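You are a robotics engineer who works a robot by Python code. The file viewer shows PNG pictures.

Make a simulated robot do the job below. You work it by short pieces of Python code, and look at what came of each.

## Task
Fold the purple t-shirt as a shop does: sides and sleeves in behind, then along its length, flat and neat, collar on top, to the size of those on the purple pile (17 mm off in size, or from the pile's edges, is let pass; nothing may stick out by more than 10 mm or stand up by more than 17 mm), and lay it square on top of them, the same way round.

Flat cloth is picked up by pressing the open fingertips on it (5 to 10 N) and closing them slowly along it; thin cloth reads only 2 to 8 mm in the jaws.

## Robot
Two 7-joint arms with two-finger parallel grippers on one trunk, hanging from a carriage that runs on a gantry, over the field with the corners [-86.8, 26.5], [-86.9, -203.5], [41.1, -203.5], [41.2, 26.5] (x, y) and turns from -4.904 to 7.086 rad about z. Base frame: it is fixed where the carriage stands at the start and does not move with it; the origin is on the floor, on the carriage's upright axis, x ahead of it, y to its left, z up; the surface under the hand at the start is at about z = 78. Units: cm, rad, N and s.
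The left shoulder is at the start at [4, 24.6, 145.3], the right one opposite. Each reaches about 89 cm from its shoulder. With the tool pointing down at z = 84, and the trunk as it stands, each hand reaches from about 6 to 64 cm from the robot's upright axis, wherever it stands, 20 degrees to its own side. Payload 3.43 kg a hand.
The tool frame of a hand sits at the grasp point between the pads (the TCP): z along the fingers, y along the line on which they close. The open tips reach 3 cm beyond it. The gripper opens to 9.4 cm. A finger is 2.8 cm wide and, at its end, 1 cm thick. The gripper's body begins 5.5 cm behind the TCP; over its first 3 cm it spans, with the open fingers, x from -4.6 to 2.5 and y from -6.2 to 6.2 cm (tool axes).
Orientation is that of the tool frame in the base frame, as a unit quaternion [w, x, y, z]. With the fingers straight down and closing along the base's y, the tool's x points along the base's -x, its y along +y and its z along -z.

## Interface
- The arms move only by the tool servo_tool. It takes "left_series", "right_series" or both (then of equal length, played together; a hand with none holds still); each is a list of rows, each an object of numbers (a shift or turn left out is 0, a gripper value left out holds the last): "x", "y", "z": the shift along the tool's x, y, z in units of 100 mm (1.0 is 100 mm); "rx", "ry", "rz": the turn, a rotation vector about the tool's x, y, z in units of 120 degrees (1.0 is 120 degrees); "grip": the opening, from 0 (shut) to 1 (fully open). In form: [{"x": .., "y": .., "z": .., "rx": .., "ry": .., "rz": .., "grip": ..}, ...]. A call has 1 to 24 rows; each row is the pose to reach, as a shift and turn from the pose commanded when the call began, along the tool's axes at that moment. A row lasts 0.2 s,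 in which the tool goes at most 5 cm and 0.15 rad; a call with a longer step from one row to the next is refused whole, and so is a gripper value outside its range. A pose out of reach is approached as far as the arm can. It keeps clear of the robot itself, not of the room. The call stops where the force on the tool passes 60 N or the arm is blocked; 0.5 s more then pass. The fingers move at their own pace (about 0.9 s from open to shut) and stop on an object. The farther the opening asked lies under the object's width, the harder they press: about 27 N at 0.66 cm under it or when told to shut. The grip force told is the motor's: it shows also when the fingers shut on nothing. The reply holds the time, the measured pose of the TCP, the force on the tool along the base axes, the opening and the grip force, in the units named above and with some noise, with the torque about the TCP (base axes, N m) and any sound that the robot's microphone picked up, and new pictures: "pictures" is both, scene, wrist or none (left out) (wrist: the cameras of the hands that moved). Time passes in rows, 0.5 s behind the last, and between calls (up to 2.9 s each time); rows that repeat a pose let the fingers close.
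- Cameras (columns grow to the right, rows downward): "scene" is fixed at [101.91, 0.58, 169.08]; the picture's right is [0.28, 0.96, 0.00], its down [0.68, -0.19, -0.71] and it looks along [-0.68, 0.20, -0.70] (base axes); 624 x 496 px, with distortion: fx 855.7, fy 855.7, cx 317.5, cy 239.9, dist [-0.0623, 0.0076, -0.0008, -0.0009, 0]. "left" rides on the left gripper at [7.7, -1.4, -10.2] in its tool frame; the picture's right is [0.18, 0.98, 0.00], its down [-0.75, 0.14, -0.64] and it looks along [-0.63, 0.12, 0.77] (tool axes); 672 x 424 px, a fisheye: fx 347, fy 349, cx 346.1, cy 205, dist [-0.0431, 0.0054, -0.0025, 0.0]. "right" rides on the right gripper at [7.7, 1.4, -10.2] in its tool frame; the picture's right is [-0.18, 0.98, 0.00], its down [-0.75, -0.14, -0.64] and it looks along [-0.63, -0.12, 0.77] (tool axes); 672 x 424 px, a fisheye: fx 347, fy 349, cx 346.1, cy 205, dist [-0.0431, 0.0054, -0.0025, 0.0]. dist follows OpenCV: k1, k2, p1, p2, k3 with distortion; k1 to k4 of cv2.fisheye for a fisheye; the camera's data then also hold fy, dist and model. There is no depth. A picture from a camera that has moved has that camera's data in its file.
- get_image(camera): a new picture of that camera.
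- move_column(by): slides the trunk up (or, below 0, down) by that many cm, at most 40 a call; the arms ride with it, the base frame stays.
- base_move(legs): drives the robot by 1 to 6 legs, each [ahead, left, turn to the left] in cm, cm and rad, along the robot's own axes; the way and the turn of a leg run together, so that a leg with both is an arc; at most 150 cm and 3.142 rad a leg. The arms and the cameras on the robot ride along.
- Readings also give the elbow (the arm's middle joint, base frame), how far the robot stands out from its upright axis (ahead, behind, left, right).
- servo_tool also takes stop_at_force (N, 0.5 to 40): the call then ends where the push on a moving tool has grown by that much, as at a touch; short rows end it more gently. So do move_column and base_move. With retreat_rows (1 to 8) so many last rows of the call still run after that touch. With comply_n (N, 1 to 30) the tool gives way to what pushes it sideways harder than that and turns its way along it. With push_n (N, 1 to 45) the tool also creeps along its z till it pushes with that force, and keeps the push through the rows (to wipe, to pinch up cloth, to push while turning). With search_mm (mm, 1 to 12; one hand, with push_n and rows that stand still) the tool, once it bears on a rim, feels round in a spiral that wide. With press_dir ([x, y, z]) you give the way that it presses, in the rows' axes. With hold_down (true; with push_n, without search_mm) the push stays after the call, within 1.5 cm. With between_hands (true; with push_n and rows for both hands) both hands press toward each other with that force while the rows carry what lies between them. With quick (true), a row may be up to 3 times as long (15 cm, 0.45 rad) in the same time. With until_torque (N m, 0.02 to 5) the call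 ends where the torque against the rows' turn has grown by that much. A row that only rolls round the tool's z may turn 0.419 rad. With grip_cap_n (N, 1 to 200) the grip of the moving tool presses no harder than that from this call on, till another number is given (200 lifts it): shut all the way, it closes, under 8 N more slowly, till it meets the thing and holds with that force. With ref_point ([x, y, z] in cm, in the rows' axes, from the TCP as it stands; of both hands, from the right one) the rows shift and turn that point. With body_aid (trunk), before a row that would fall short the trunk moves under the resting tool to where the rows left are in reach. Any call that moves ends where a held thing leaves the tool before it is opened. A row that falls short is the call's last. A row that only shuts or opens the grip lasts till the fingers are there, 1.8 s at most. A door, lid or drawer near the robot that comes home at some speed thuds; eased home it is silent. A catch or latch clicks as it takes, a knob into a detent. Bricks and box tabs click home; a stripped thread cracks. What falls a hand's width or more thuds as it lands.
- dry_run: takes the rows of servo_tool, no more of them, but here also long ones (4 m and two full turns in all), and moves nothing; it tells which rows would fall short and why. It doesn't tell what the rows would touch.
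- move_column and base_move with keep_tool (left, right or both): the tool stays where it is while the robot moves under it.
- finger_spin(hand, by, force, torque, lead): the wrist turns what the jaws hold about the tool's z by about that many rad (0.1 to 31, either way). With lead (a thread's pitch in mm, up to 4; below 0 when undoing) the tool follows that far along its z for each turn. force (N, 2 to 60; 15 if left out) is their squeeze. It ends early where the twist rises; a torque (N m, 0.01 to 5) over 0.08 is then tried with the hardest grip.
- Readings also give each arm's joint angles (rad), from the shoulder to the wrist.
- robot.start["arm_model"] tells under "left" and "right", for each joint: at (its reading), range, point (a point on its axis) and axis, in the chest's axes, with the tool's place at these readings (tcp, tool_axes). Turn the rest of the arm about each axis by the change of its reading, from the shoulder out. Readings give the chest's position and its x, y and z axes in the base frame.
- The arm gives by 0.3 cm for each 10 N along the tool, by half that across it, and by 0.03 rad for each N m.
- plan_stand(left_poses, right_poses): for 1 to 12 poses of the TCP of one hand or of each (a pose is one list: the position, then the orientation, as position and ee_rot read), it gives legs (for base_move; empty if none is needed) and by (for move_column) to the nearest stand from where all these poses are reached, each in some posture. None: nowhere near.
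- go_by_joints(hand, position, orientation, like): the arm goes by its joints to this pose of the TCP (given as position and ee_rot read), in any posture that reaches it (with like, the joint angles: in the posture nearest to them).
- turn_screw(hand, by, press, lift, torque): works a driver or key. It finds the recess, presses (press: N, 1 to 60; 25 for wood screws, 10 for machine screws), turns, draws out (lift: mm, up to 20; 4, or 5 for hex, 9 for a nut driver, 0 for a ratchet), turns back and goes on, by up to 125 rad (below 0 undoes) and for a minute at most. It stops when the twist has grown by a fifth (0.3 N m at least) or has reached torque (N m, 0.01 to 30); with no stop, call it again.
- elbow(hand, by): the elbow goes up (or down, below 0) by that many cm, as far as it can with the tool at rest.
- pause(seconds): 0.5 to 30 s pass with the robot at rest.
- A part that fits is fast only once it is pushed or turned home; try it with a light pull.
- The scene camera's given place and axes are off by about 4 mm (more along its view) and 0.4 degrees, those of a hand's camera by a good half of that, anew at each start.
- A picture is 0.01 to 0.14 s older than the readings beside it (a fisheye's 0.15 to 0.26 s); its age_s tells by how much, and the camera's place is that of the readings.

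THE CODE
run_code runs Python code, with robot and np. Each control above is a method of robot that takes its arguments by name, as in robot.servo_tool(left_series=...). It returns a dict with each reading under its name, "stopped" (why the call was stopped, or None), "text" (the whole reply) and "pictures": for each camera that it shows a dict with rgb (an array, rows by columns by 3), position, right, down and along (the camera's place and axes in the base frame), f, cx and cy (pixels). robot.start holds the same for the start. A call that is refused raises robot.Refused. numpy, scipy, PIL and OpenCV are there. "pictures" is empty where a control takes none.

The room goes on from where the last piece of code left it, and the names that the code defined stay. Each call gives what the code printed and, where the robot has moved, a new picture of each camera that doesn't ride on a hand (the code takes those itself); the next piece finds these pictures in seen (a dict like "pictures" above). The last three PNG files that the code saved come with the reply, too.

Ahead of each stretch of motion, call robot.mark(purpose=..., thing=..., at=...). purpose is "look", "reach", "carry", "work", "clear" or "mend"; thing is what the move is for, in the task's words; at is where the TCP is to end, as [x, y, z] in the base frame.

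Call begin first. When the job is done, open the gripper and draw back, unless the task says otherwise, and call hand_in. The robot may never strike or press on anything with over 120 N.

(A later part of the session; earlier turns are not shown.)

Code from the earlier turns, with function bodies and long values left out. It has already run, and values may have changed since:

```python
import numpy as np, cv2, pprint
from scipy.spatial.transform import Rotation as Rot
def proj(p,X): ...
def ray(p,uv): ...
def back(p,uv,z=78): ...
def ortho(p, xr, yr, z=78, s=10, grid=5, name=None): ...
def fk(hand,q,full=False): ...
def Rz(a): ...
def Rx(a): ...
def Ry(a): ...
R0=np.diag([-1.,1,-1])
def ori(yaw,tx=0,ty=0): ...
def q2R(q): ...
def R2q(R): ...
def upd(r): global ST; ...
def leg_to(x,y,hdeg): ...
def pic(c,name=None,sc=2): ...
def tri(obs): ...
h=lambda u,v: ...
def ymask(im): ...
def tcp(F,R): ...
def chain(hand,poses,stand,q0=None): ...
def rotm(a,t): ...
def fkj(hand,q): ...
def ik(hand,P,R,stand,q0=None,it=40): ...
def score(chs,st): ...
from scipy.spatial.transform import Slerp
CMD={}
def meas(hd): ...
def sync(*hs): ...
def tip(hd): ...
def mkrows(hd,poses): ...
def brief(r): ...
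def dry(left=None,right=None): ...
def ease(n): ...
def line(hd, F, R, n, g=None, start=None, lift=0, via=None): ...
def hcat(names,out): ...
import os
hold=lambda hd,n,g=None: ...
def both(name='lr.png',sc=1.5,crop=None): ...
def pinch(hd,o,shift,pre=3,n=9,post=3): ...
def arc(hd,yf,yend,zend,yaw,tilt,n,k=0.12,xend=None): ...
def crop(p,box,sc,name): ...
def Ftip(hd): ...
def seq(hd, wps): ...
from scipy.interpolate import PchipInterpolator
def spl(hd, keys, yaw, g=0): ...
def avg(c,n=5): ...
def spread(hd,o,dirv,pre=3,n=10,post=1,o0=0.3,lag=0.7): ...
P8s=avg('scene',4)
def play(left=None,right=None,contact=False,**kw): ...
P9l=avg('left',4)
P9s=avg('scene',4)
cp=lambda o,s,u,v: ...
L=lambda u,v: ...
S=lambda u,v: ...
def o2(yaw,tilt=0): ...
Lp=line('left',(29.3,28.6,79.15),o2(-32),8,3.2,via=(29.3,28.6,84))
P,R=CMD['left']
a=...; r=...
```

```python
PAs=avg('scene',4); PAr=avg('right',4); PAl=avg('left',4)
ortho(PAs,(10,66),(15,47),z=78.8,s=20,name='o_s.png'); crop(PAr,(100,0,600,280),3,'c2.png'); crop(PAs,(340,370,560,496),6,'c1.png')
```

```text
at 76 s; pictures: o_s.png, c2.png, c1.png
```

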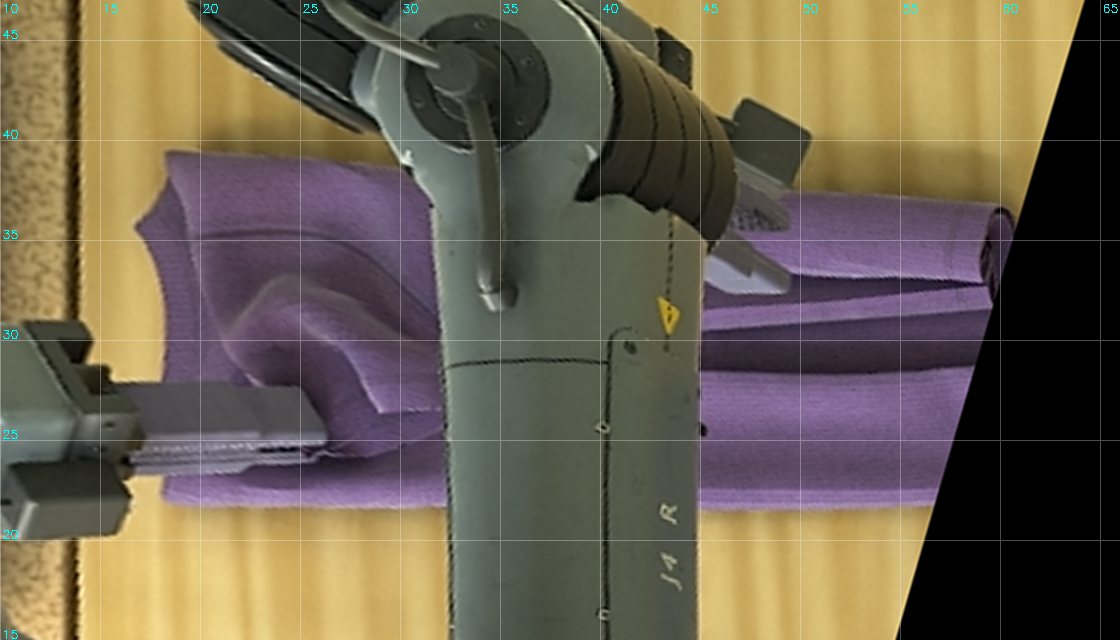

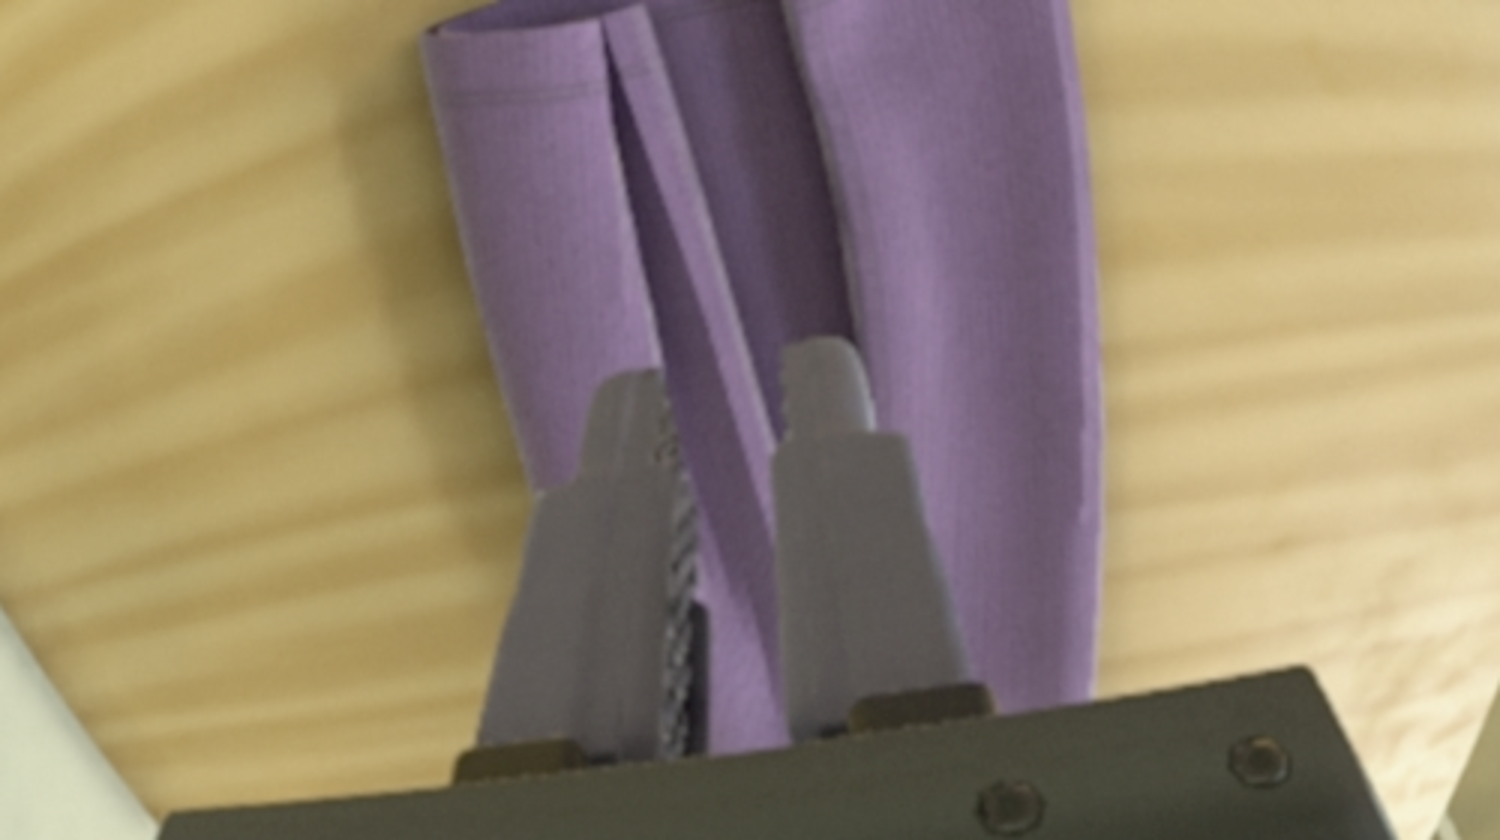

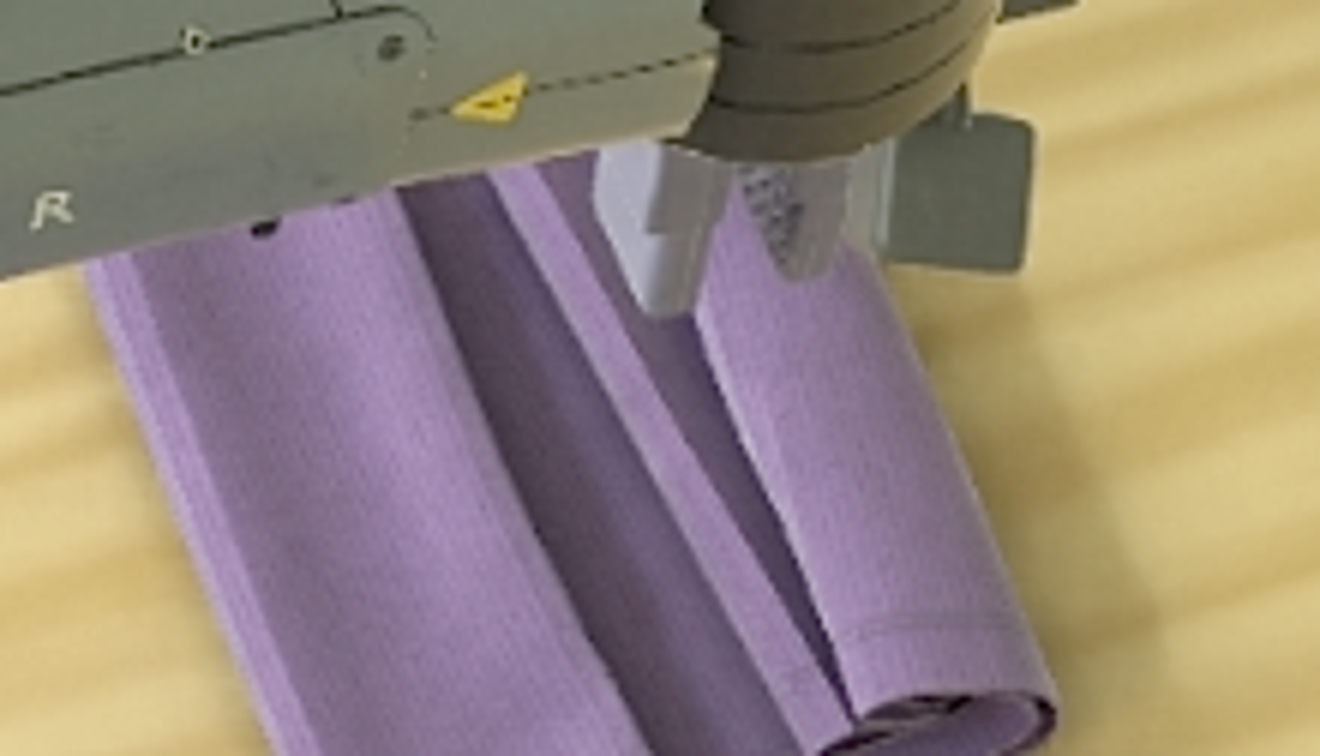

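```python
Rr_=lambda u,v:(PAr,cp((100,0),3,u,v)); Sa=lambda u,v:(PAs,cp((340,370),6,u,v))
print('strip outer corner',tri([Rr_(645,5),Sa(818,752)]))
print('strip inner corner',tri([Rr_(605,18),Sa(858,725)]))
print('roll far corner',tri([Rr_(425,38),Sa(1055,705)]))
ortho(PAr,(42,64),(20,42),z=79.3,s=32,grid=2,name='a.png'); ortho(PAs,(42,64),(20,42),z=79.3,s=32,grid=2,name='b.png'); hcat(['a.png','b.png'],'ab2.png'); os.remove('a.png'); os.remove('b.png')
ortho(PAl,(16,66),(18,44),z=79.3,s=26,grid=2,name='c1.png');
```

```text
strip outer corner (array([59.66, 31.96, 78.81]), array([0.12, 0.12]))
strip inner corner (array([59.61, 32.77, 79.36]), array([0.15, 0.15]))
roll far corner (array([60.3 , 36.64, 79.47]), array([0.19, 0.19]))
at 76 s; pictures: ab2.png, c1.png
```

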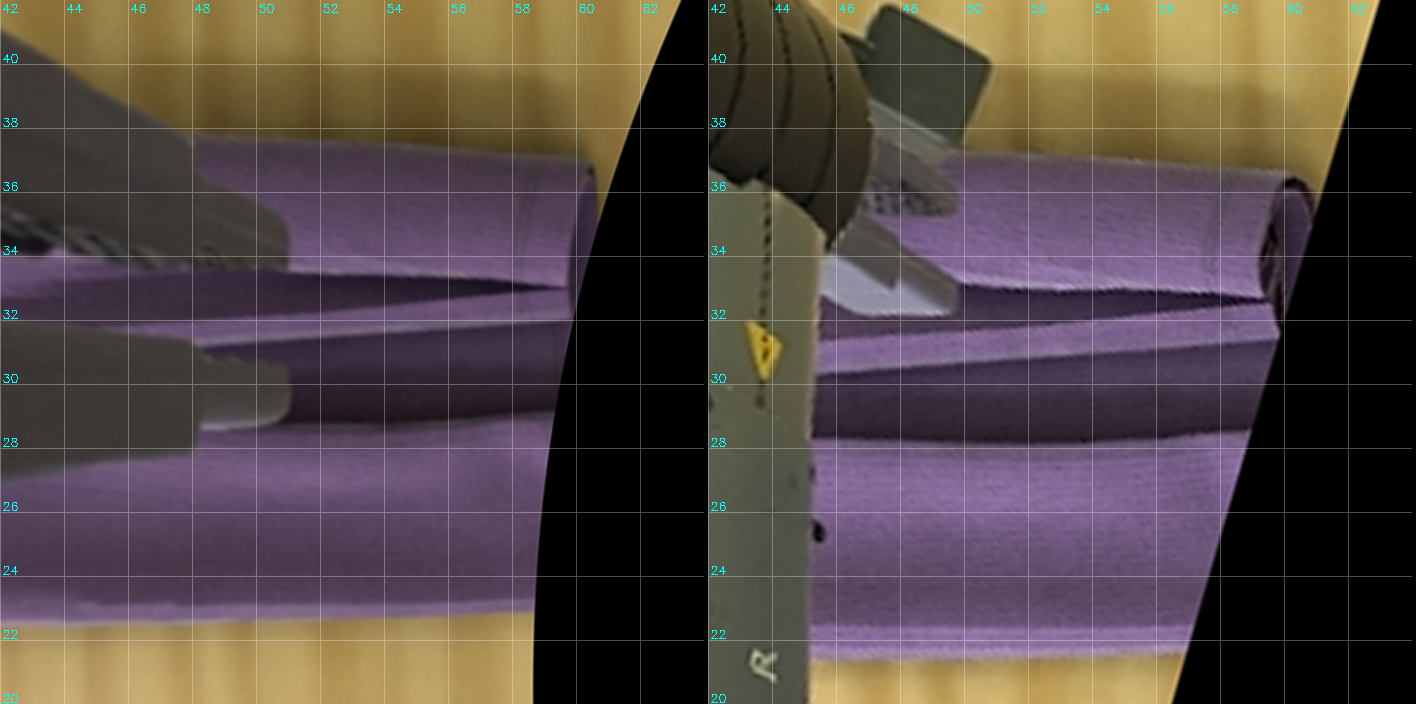

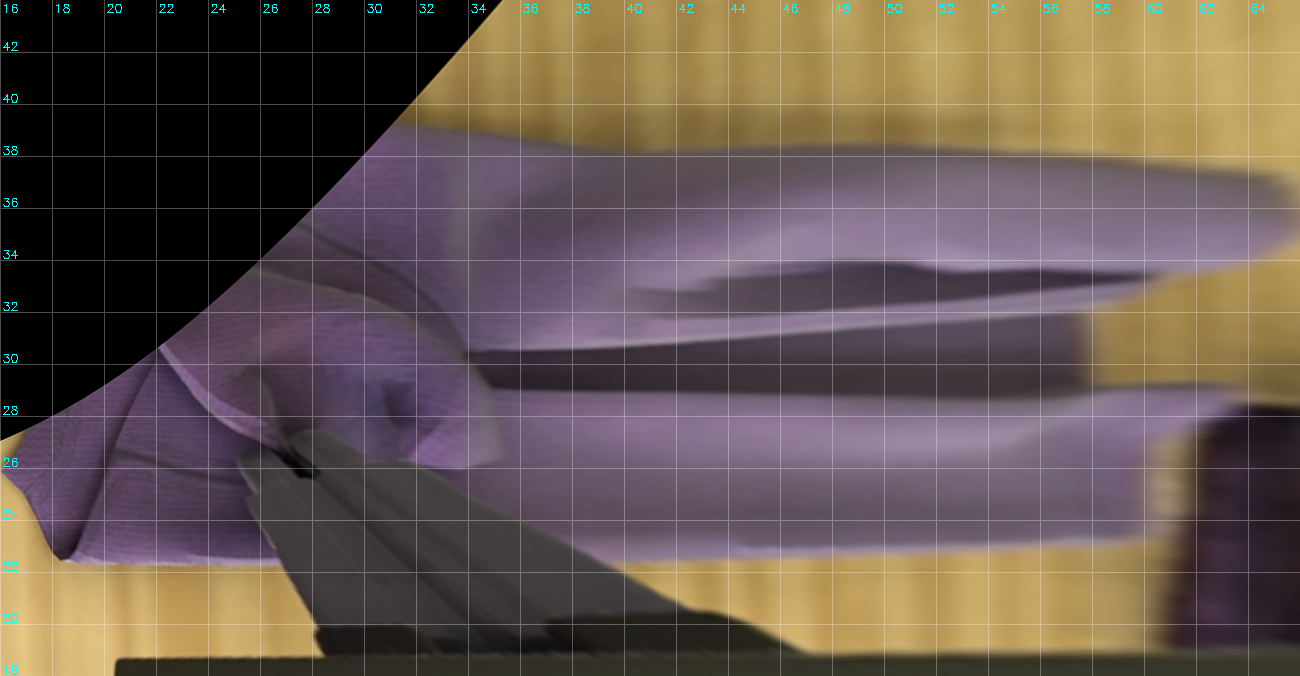

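```python
robot.mark(purpose='mend',thing='purple t-shirt, take the far flap by its edge',at=[53.5,31.7,81.7])
r=play(right=line('right',(53.5,31.65,78.7),ori(183),8,2.3))
a=pic('right'); crop(a,(210,20,450,240),4,'c1.png')
```

```text
t 77.8 stopped None
  left tip [26.6  25.95 80.08] z-axis [ 0.45  0.28 -0.85] F [0.3, 0.0, -0.7] w 0.31 gf 25.4 q [-0.557, 0.436, -0.33, 1.792, -0.466, -0.536, -1.646]
  right tip [53.49 31.68 78.69] z-axis [ 0.   -0.01 -1.  ] F [0.6, 0.8, 0.4] w 2.3 gf 0.0 q [-0.145, 0.284, -0.476, 1.602, -0.689, -1.285, -0.452]
  > right joints allow a turn about the tool's z of: [3.142, -4.189]
at 78 s; pictures: scene, c1.png
```

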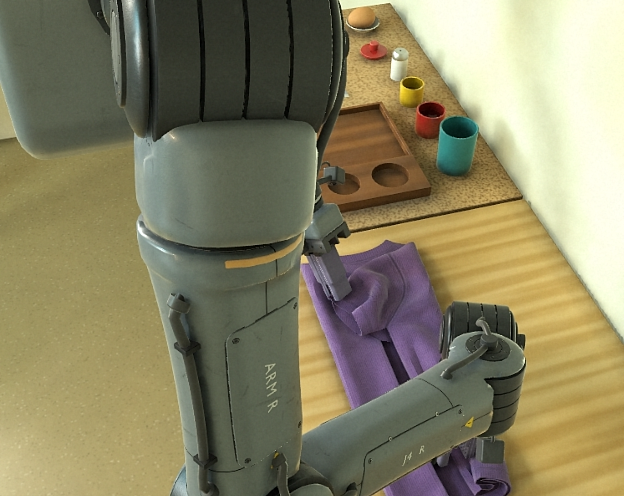

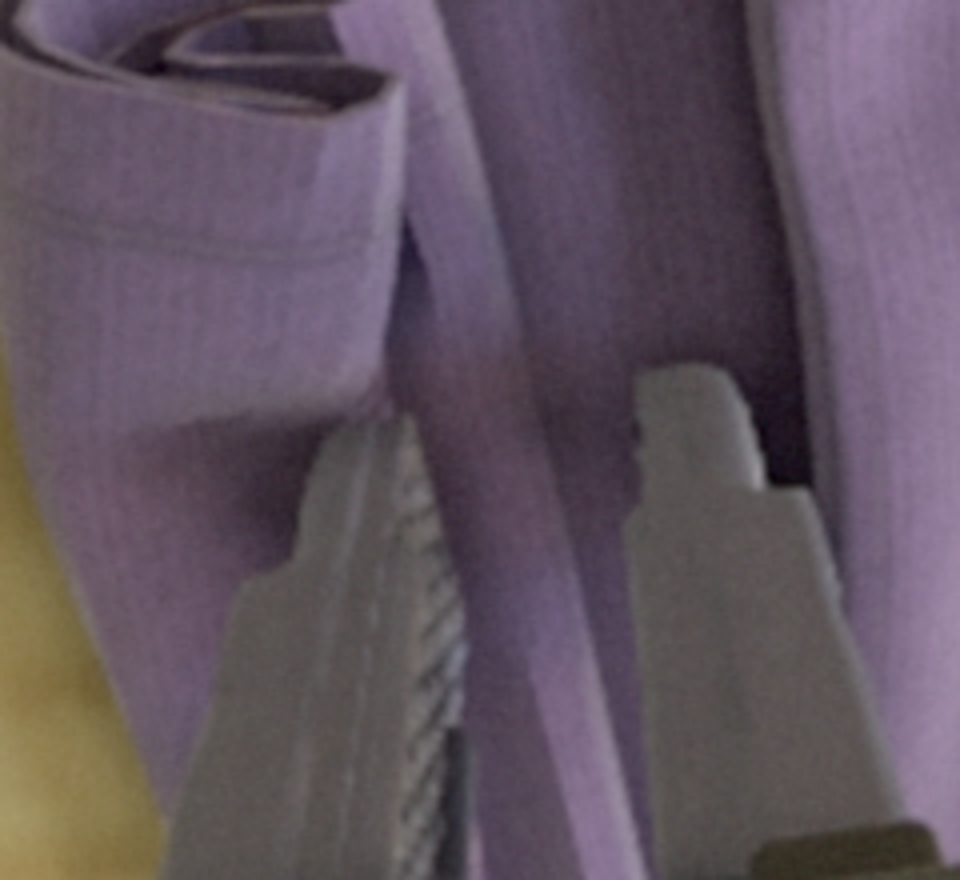

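```python
P,R=CMD['right']
r=play(right=[(P+np.array([0,0.7,0])*np.clip((i-1)/4,0,1),R,max(0,2.3-0.45*i)) for i in range(1,10)])
a=pic('right'); crop(a,(210,20,450,240),4,'c1.png')
```

```text
t 80.4 stopped None
  left tip [26.6  25.94 80.07] z-axis [ 0.45  0.28 -0.85] F [0.2, -0.1, -0.9] w 0.31 gf 25.6 q [-0.557, 0.436, -0.33, 1.792, -0.466, -0.536, -1.646]
  right tip [53.52 32.35 78.73] z-axis [ 0. -0. -1.] F [-0.8, -1.1, 0.8] w 0.0 gf 20.8 q [-0.133, 0.279, -0.473, 1.592, -0.691, -1.281, -0.457]
  > right joints allow a turn about the tool's z of: [3.142, -4.189]
at 80 s; pictures: scene, c1.png
```

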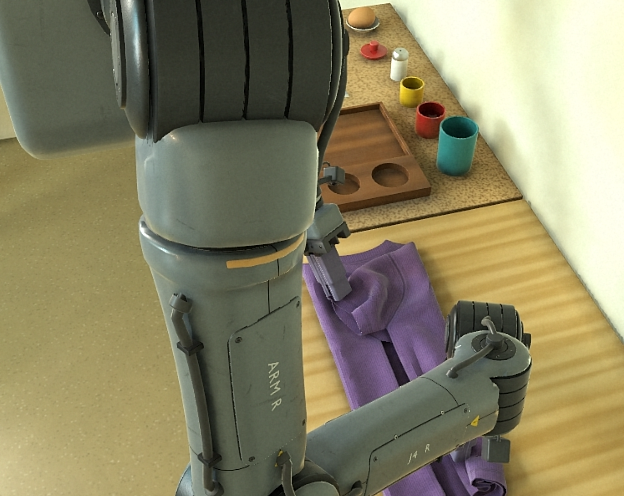

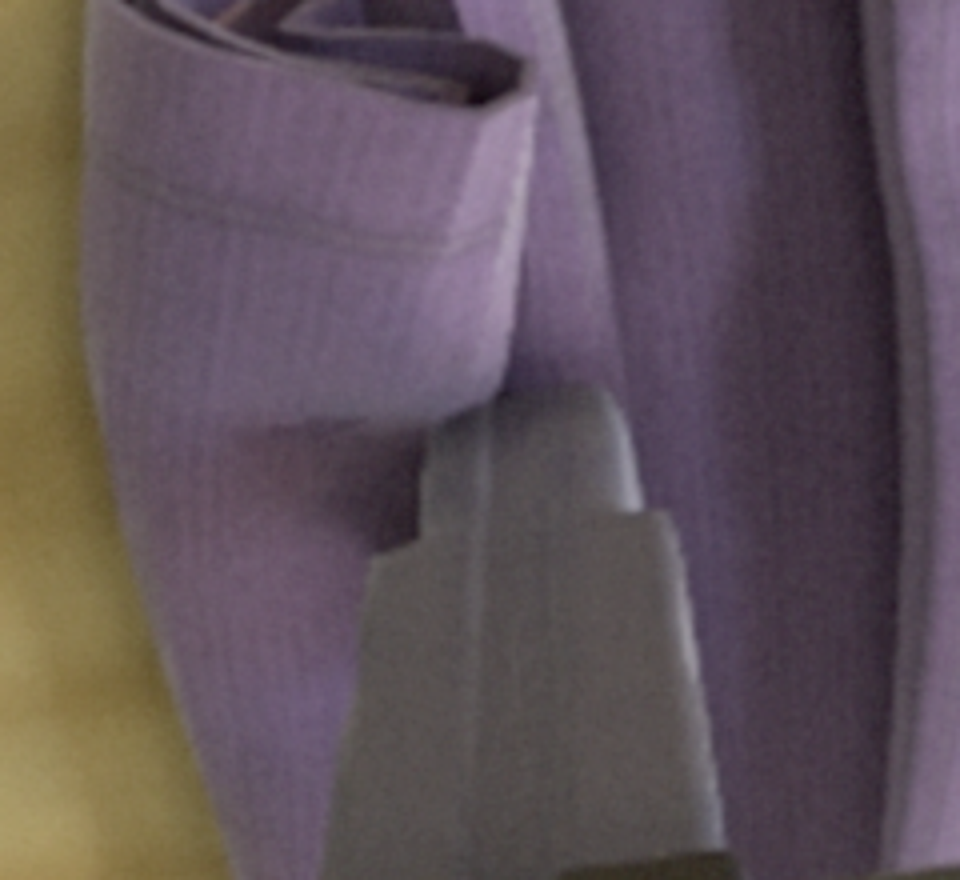

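```python
def path(hd,keys,g=None):
    # keys: (row,F,R); starts from the commanded pose; smooth through the keys
    P0,Ra=CMD[hd]; t=[0]+[k[0] for k in keys]; Fs=[P0+3*Ra[:,2]]+[k[1] for k in keys]
    f=PchipInterpolator(t,np.array(Fs,float),axis=0); sl=Slerp(t,Rot.from_matrix([Ra]+[k[2] for k in keys])); out=[]
    for i in range(1,t[-1]+1):
        R=sl(i).as_matrix(); out.append((tcp(f(i),R),R,g(i) if callable(g) else g))
    return out
robot.mark(purpose='mend',thing='purple t-shirt, raise the far flap again',at=[25.5,41.8,92])
Rp=path('right',[(3,(53.6,32.3,81.5),ori(183)),(9,(56,36,89),ori(180)),(16,(57,40,90),ori(180)),(20,(57,40,90),ori(180))],g=lambda i:0 if i<2 else 5)
Lp=path('left',[(3,(26.6,26.2,80.6),o2(-57,32)),(8,(26.9,31.5,86),Ry(-8)@o2(-38,25)),(14,(27.2,38,91),Ry(-25)@o2(-10,8)),(20,(27.2,42.3,89.3),Ry(-35)@o2(0,-5))],g=0)
dry(Lp,Rp); r=play(Lp,Rp)
PBs=avg('scene',3); PBl,PBr=both(sc=1.2); crop(PBs,(280,150,624,496),3,'c1.png')
```

```text
every row is in reach
t 84.8 stopped None
  left tip [27.21 42.28 89.35] z-axis [ 0.57 -0.09 -0.82] F [0.6, -1.1, -0.3] w 0.31 gf 25.1 q [0.223, 0.401, -0.319, 1.405, -1.459, -0.501, 0.103]
  right tip [56.98 40.01 89.93] z-axis [ 0.01 -0.   -1.  ] F [0.3, -0.4, -0.9] w 5.0 gf 0.0 q [-0.098, -0.124, 0.073, 1.763, -0.951, -1.719, -0.724]
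  > left joints allow a turn about the tool's z of: [3.316, -2.793]
  > right joints allow a turn about the tool's z of: [5.236, -0.873]
at 85 s; pictures: scene, lr.png, c1.png
```

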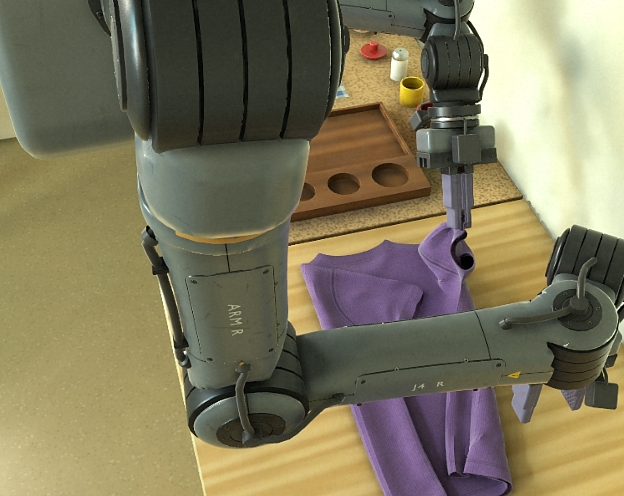

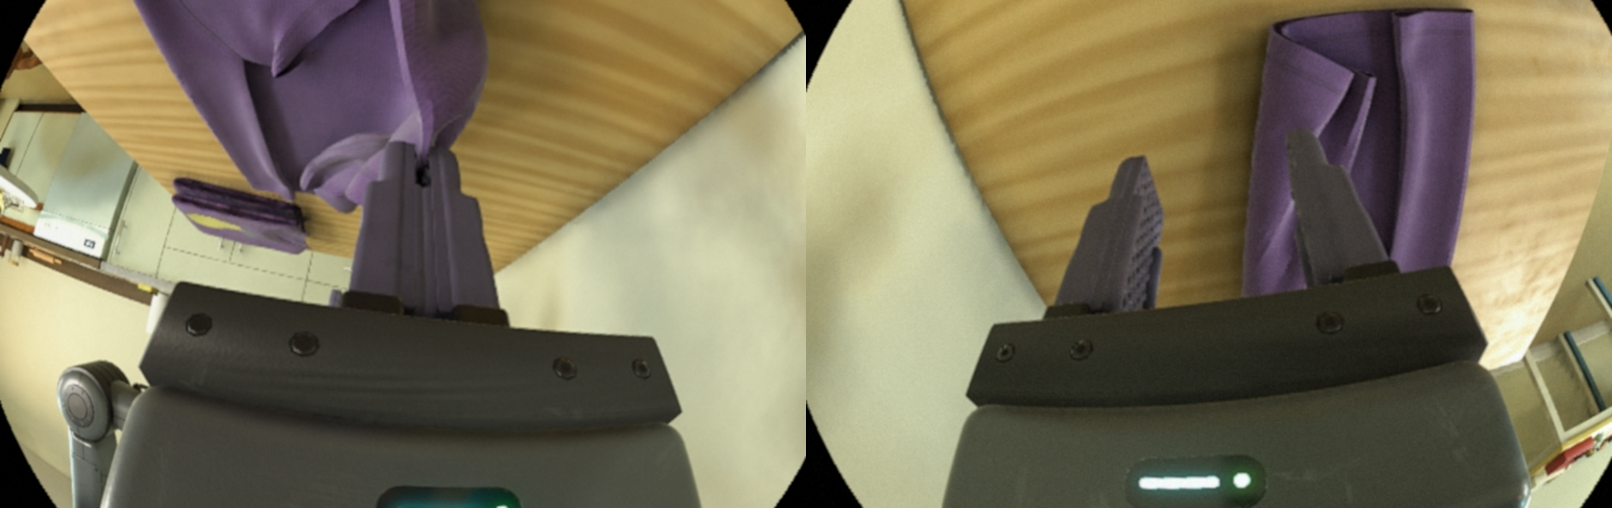

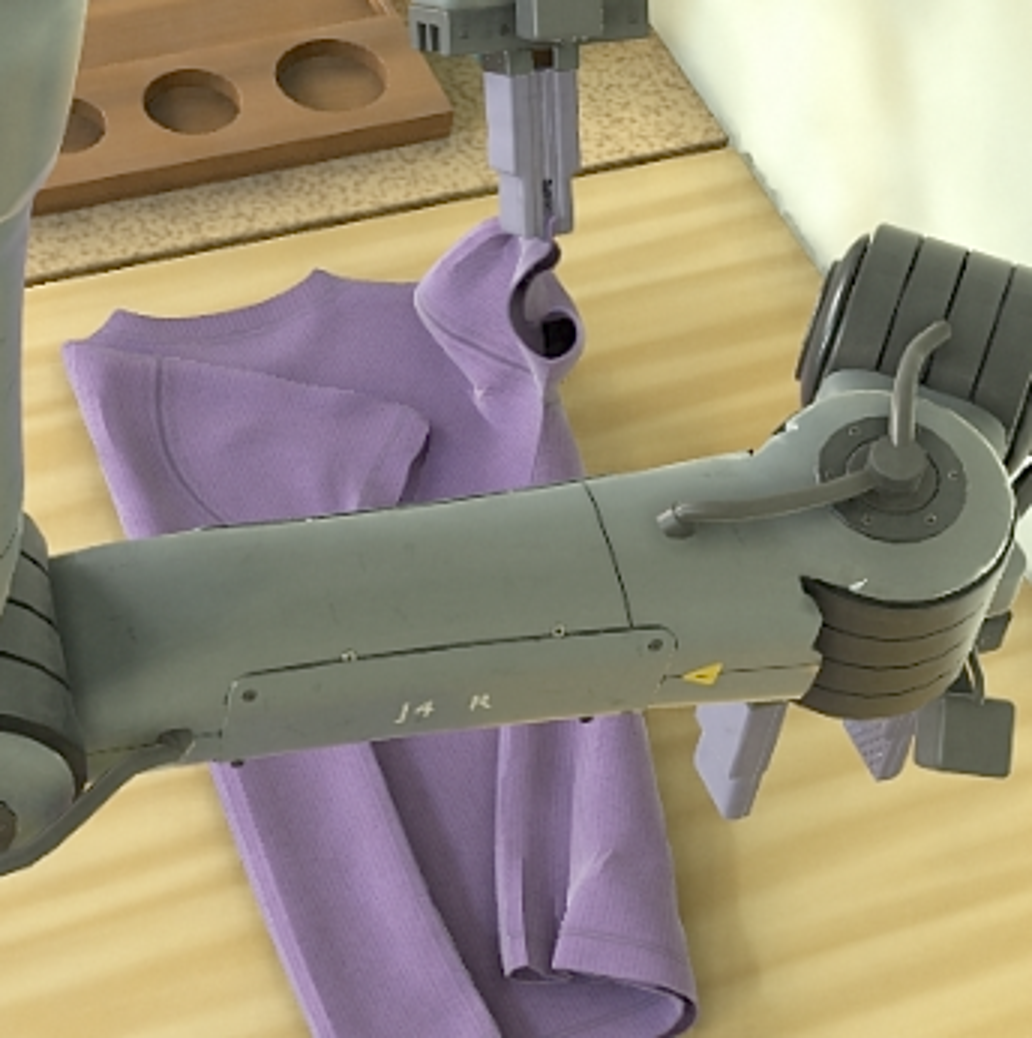

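```python
PBr=avg('right',6); PBs=avg('scene',6)
crop(PBr,(350,0,570,230),4,'c1.png'); crop(PBs,(410,380,530,496),8,'c2.png'); PBl=avg('left',5); crop(PBl,(140,0,430,240),4,'c3.png')
```

```text
at 87 s; pictures: c1.png, c2.png, c3.png
```

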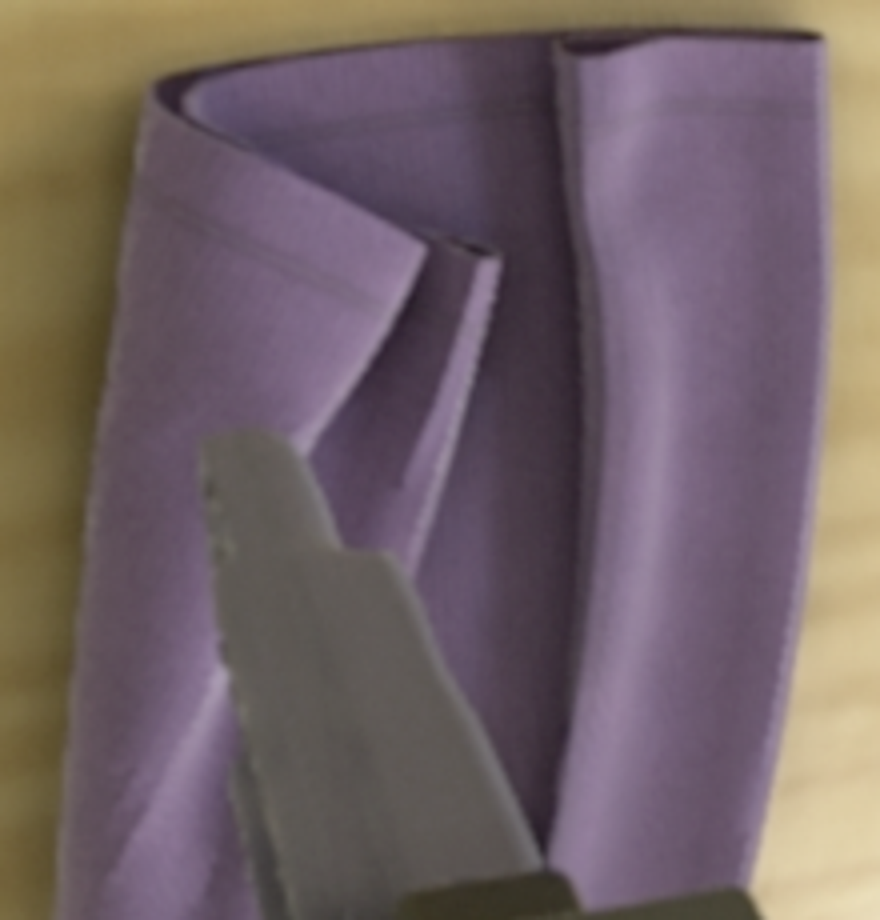

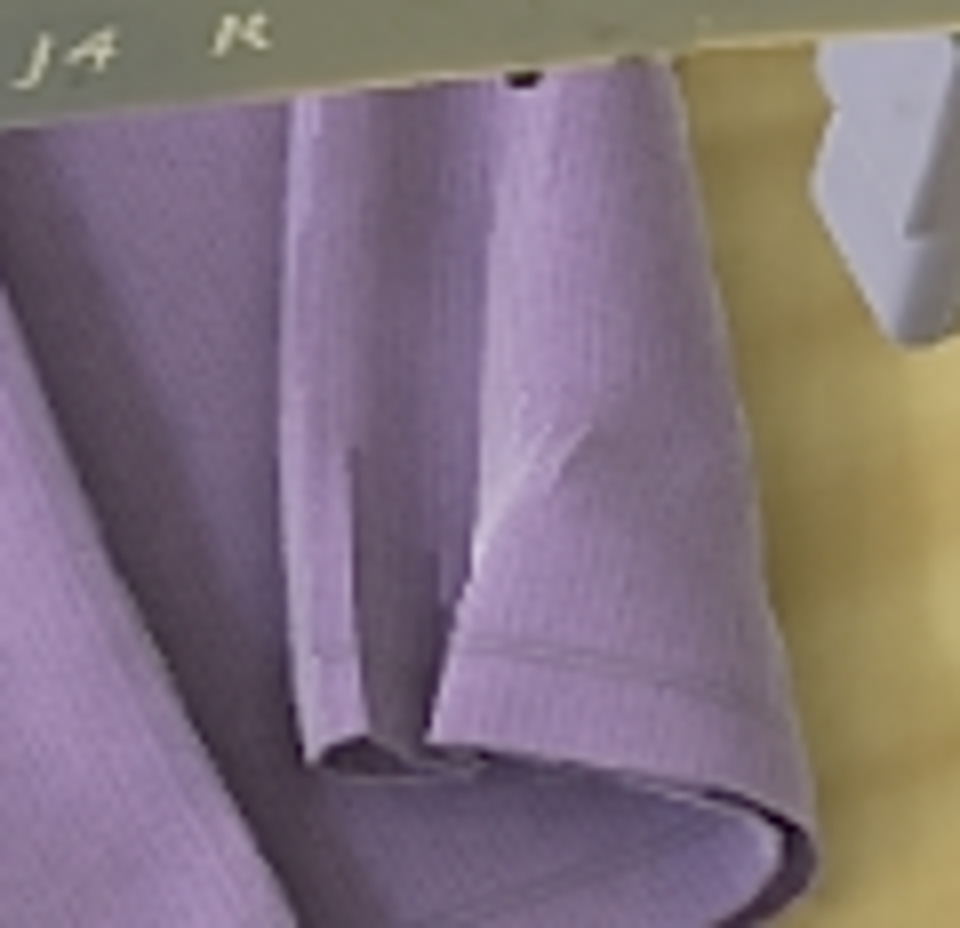

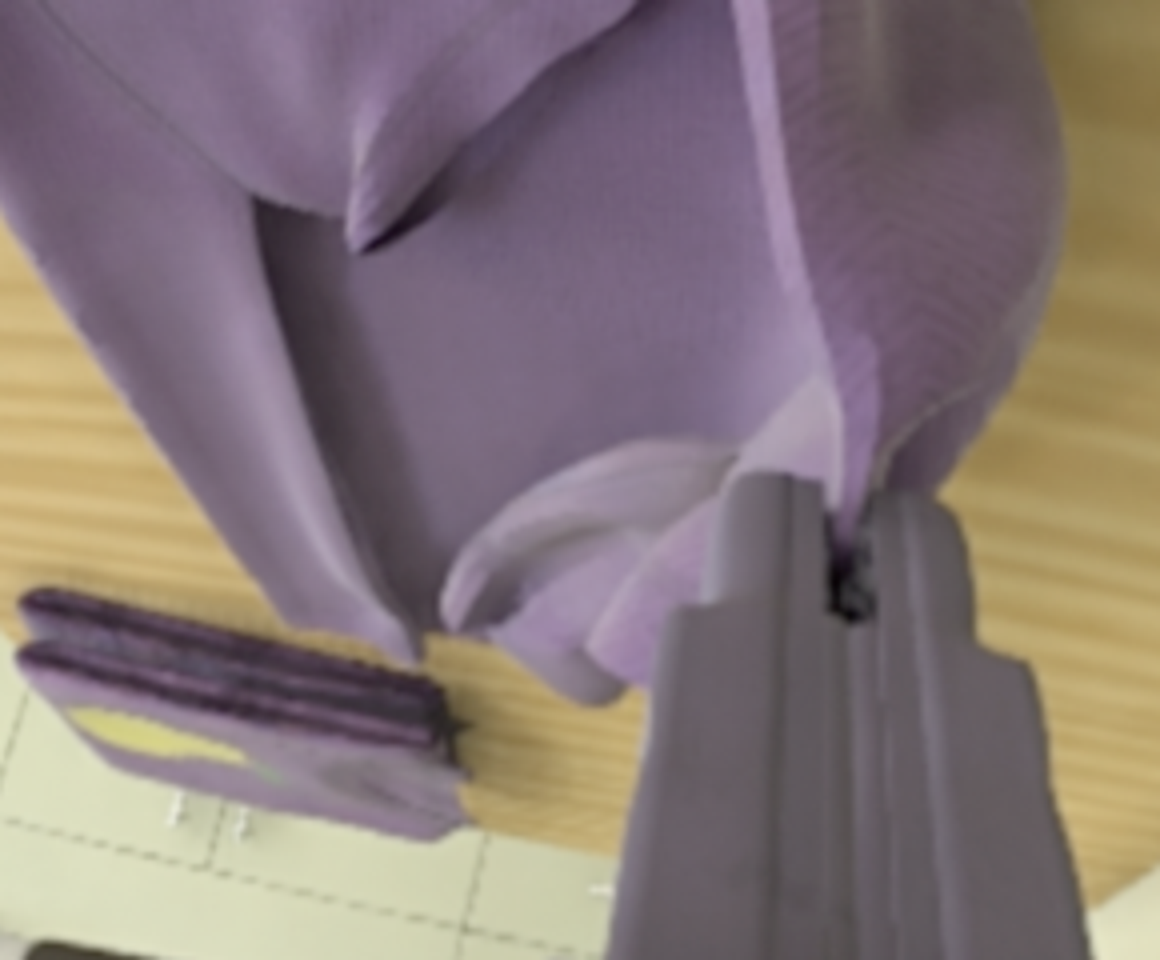

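```python
Rr_=lambda u,v:(PBr,cp((350,0),4,u,v)); Sa=lambda u,v:(PBs,cp((410,380),8,u,v))
print('edge corner',tri([Rr_(500,260),Sa(308,762)]))
print('nose corner',tri([Rr_(426,245),Sa(430,740)]))
print('edge mid',tri([Rr_(402,487),Sa(350,450)]))
print('fold',tri([Rr_(152,92),Sa(820,850)]))
print('near fold corner',back(PBr,[cp((350,0),4,825,38),cp((350,0),4,555,40)],78.7))
for z in (79.5,80,80.5,81): print(z,back(PBr,[cp((350,0),4,415,575)],z),back(PBs,[cp((410,380),8,283,400),cp((410,380),8,293,100)],z))
```

```text
edge corner (array([55.93, 30.01, 77.96]), array([0.11, 0.11]))
nose corner (array([56.5 , 31.69, 78.62]), array([0.18, 0.18]))
edge mid (array([51.38, 32.46, 78.48]), array([0.12, 0.12]))
fold (array([60.05, 36.4 , 79.05]), array([0.23, 0.23]))
near fold corner [[60.82 22.82 78.7 ]
 [60.62 28.9  78.7 ]]
79.5 [[50.02 32.52 79.5 ]] [[50.69 31.47 79.5 ]
 [45.56 33.7  79.5 ]]
80 [[50.33 32.65 80.  ]] [[50.98 31.3  80.  ]
 [45.87 33.51 80.  ]]
80.5 [[50.64 32.78 80.5 ]] [[51.26 31.12 80.5 ]
 [46.19 33.33 80.5 ]]
81 [[50.94 32.9  81.  ]] [[51.55 30.95 81.  ]
 [46.5  33.15 81.  ]]
at 87 s; pictures: none, as the robot has not moved
```

```python
robot.mark(purpose='mend',thing='purple t-shirt, stand the far flap up',at=[46,40,94])
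Lp=line('left',(27.8,43,92.0),Ry(-35)@o2(0,-5),8,0); Rp=line('right',(47,39,90),ori(180),8,6)
dry(Lp,Rp); r=play(Lp,Rp)
PCs=avg('scene',4); PCl=avg('left',4); PCr=avg('right',4)
crop(PCs,(280,150,624,496),3,'c1.png'); crop(PCr,(150,0,600,280),3,'c2.png'); crop(PCl,(140,0,430,260),4,'c3.png')
```

```text
every row is in reach
t 88.7 stopped None
  left tip [27.86 42.94 92.01] z-axis [ 0.57 -0.08 -0.81] F [0.8, -0.9, -0.9] w 0.31 gf 24.9 q [0.326, 0.552, -0.559, 1.515, -1.351, -0.332, 0.279]
  right tip [47.   38.97 90.03] z-axis [ 0. -0. -1.] F [-1.3, 1.0, -3.2] w 6.01 gf 0.2 q [-0.07, -0.093, -0.232, 1.705, -0.88, -1.709, -0.483]
  > left joints allow a turn about the tool's z of: [3.491, -2.793]
  > right joints allow a turn about the tool's z of: [5.061, -0.873]
at 89 s; pictures: scene, c1.png, c2.png, c3.png
```

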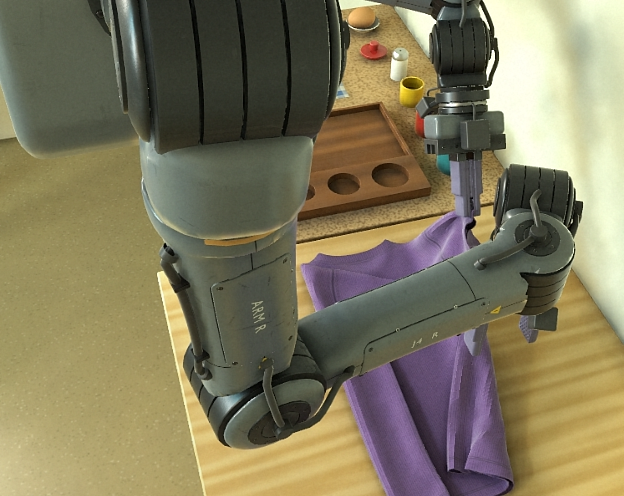

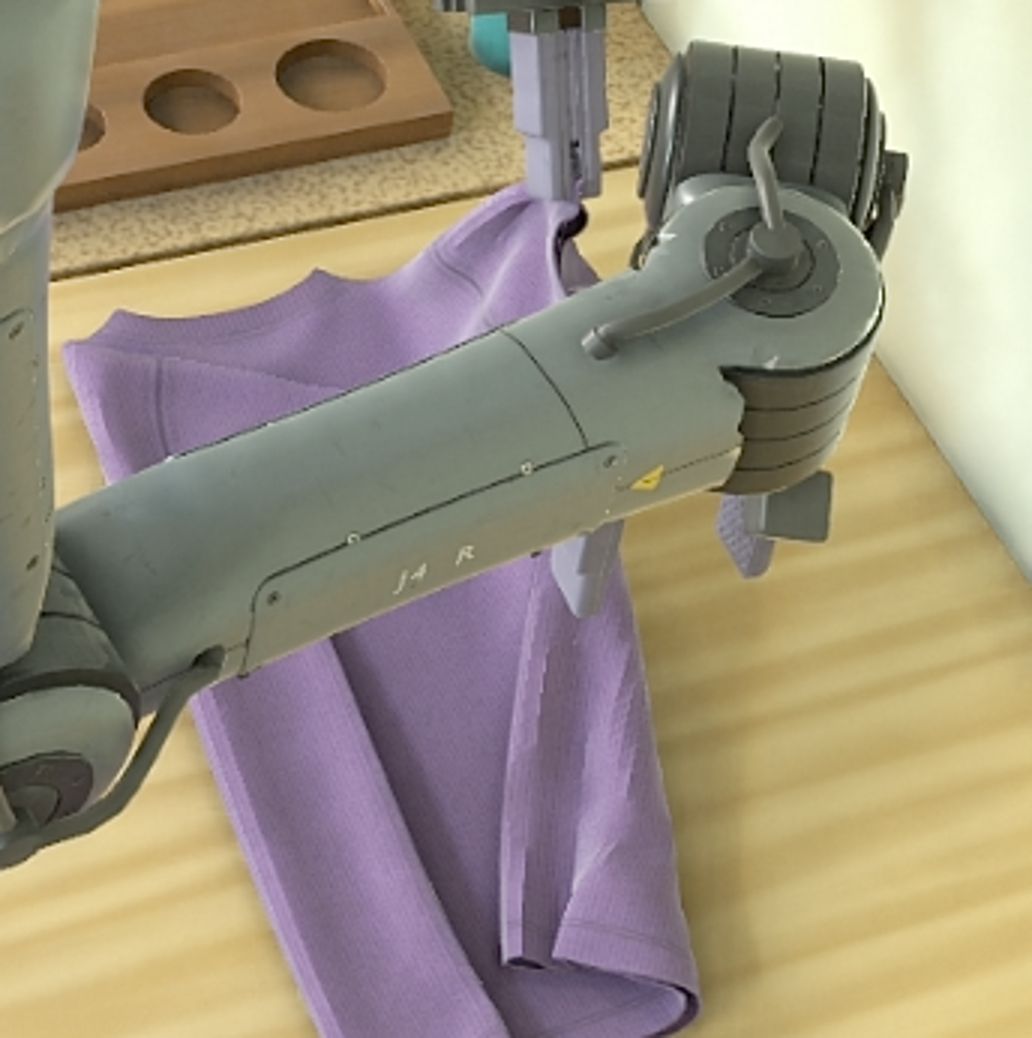

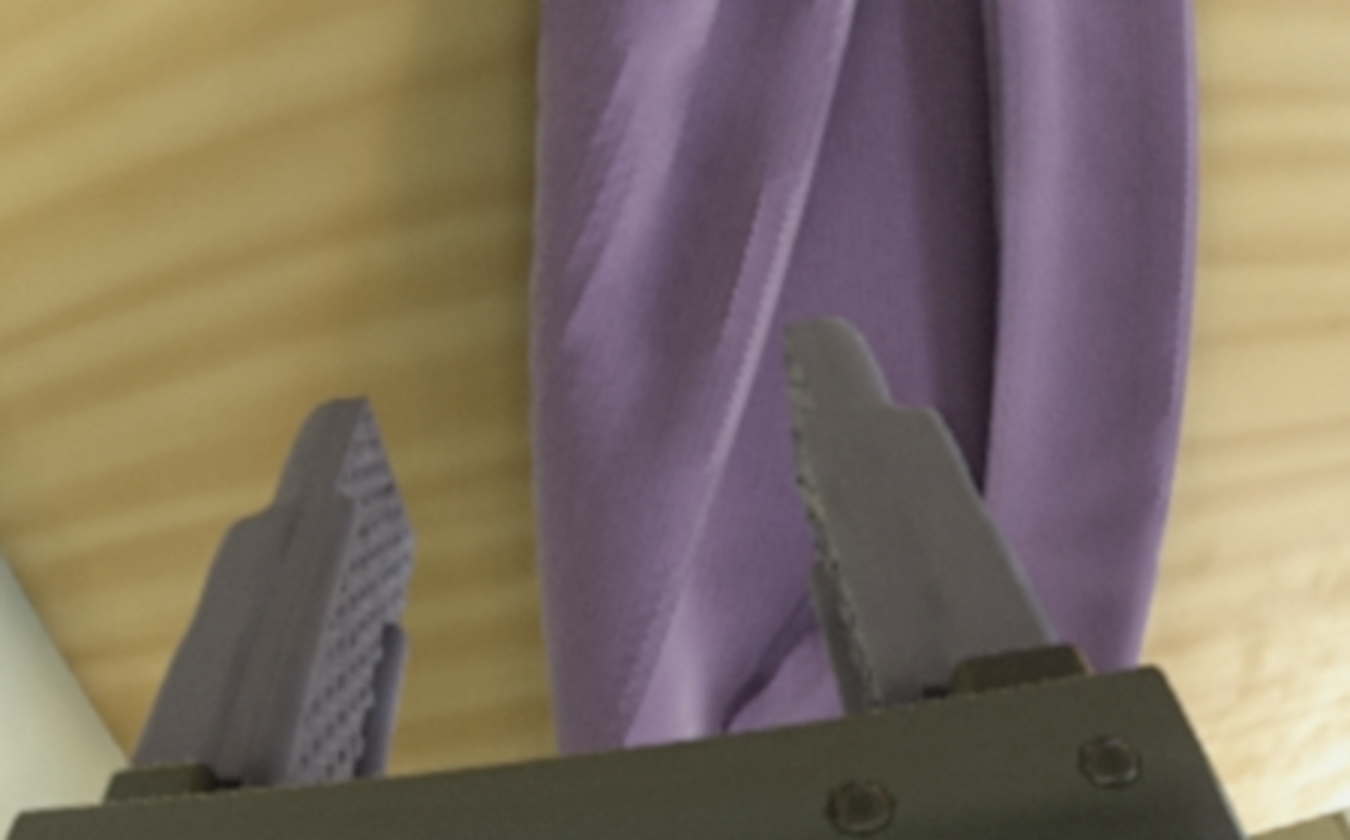

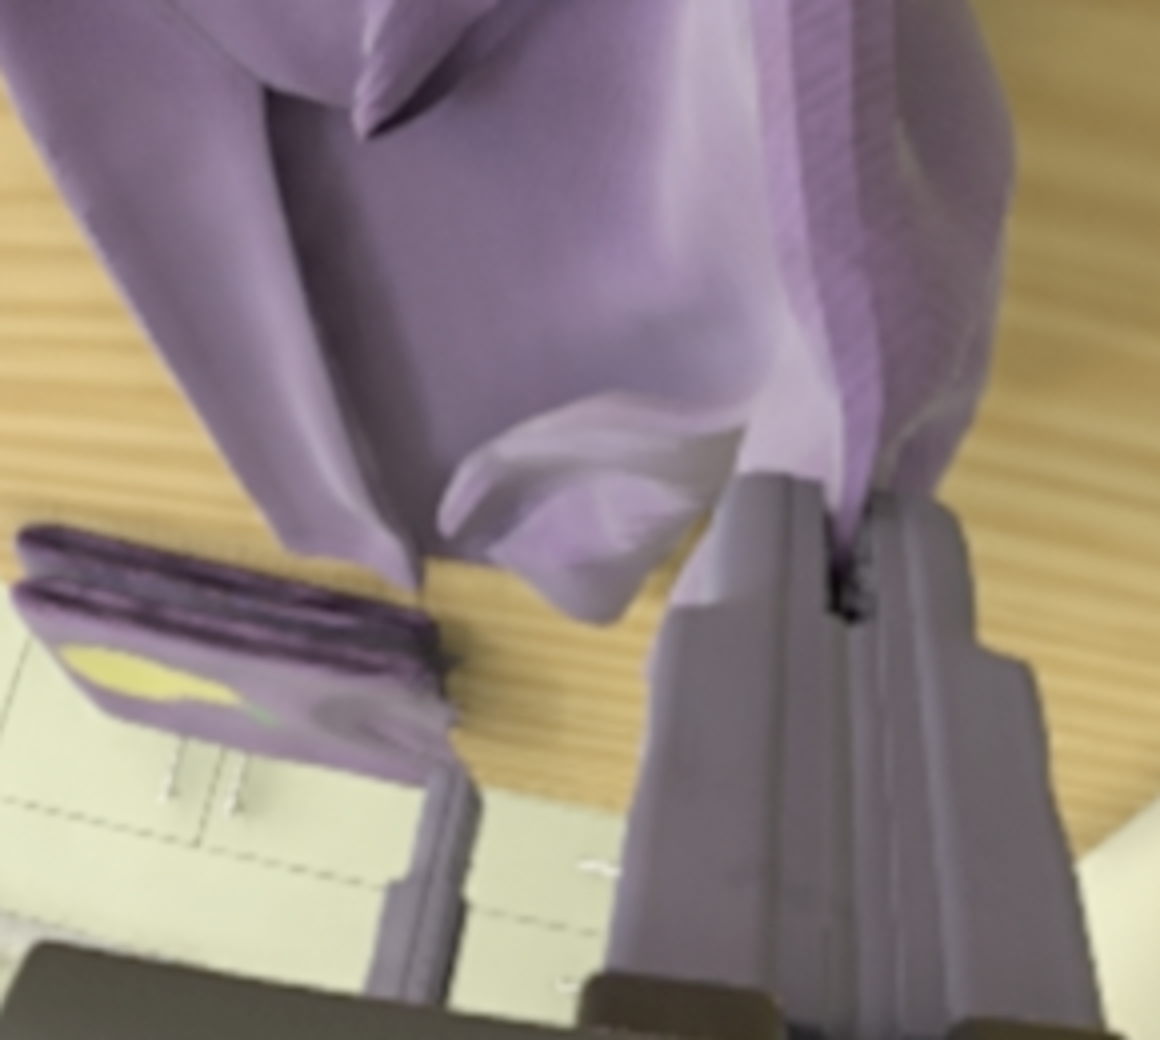

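```python
def dens(pts,n=30):
    pts=np.array(pts,float); t=np.arange(len(pts)); tt=np.linspace(0,len(pts)-1,n*len(pts)); return np.c_[np.interp(tt,t,pts[:,0]),np.interp(tt,t,pts[:,1])]
eR=[cp((150,0),3,*p) for p in [(855,0),(822,130),(790,250),(750,380),(715,490),(675,600),(645,690),(625,745)]]
eL=dens([cp((140,0),4,*p) for p in [(440,525),(455,485),(500,445),(560,412),(620,393),(680,398),(750,400),(775,370)]])
eS=dens([cp((280,150),3,*p) for p in [(503,962),(500,880),(503,780),(512,700),(522,630),(535,560)]])
for uv in eR:
    zs=np.arange(78,88,0.05); X=np.array([back(PCr,[uv],z)[0] for z in zs]); out=[]
    for p,e in((PCl,eL),(PCs,eS)):
        U=proj(p,X); d=np.linalg.norm(U[:,None]-e[None],axis=2).min(1); k=d.argmin(); out.append((X[k],round(d[k],1)))
    print(out)
print(tri([(PCl,cp((140,0),4,445,535)),(PCs,cp((280,150),3,503,962))]))
```

```text
[(array([51.6 , 31.99, 79.2 ]), np.float64(0.2)), (array([51.44, 31.72, 78.  ]), np.float64(1.4))]
[(array([48.63, 33.29, 79.9 ]), np.float64(0.1)), (array([48.13, 32.95, 78.  ]), np.float64(0.2))]
[(array([46.04, 34.49, 80.75]), np.float64(0.2)), (array([45.36, 34.26, 79.  ]), np.float64(0.1))]
[(array([43.24, 35.87, 81.6 ]), np.float64(0.2)), (array([42.5 , 35.76, 80.2 ]), np.float64(0.1))]
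[(array([40.89, 37.08, 82.45]), np.float64(0.1)), (array([40.22, 37.06, 81.45]), np.float64(0.0))]
[(array([38.53, 38.45, 83.45]), np.float64(0.4)), (array([36.89, 38.54, 81.45]), np.float64(12.9))]
[(array([36.66, 39.52, 84.5 ]), np.float64(0.4)), (array([35.69, 39.63, 83.5 ]), np.float64(31.7))]
[(array([35.45, 40.25, 85.15]), np.float64(0.5)), (array([36.46, 40.1 , 86.1 ]), np.float64(43.0))]
(array([56.04, 30.11, 79.35]), array([0.43, 0.43]))
at 89 s; pictures: none, as the robot has not moved
```

```python
robot.mark(purpose='mend',thing='purple t-shirt, run the fingers along the far flap to stand it up',at=[50,42,82.2])
Rp=path('right',[(4,(42.5,38,86),ori(175)),(8,(42,37.9,79.4),ori(172)),(13,(44,40.8,79.2),ori(176)),(20,(50,42.1,79.2),ori(180))],g=lambda i:6 if i<=8 else max(3,6-0.4*(i-8)))
dry(right=Rp); r=play(right=Rp)
PCs=avg('scene',2); PCl=avg('left',3); PCr=avg('right',3)
crop(PCs,(280,150,624,496),3,'c1.png'); crop(PCr,(150,0,600,280),3,'c2.png'); crop(PCl,(140,0,430,260),4,'c3.png')
```

```text
every row is in reach
t 93.5 stopped None
  left tip [27.84 42.91 91.99] z-axis [ 0.57 -0.08 -0.81] F [0.3, 0.0, 0.4] w 0.31 gf 25.4 q [0.325, 0.552, -0.557, 1.515, -1.351, -0.332, 0.279]
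  right tip [49.96 42.13 79.22] z-axis [-0. -0. -1.] F [-1.1, 0.9, -0.4] w 2.92 gf 0.0 q [0.159, 0.154, -0.504, 1.285, -0.785, -1.267, -0.34]
  > right joints allow a turn about the tool's z of: [3.142, -4.363]
at 94 s; pictures: scene, c1.png, c2.png, c3.png
```

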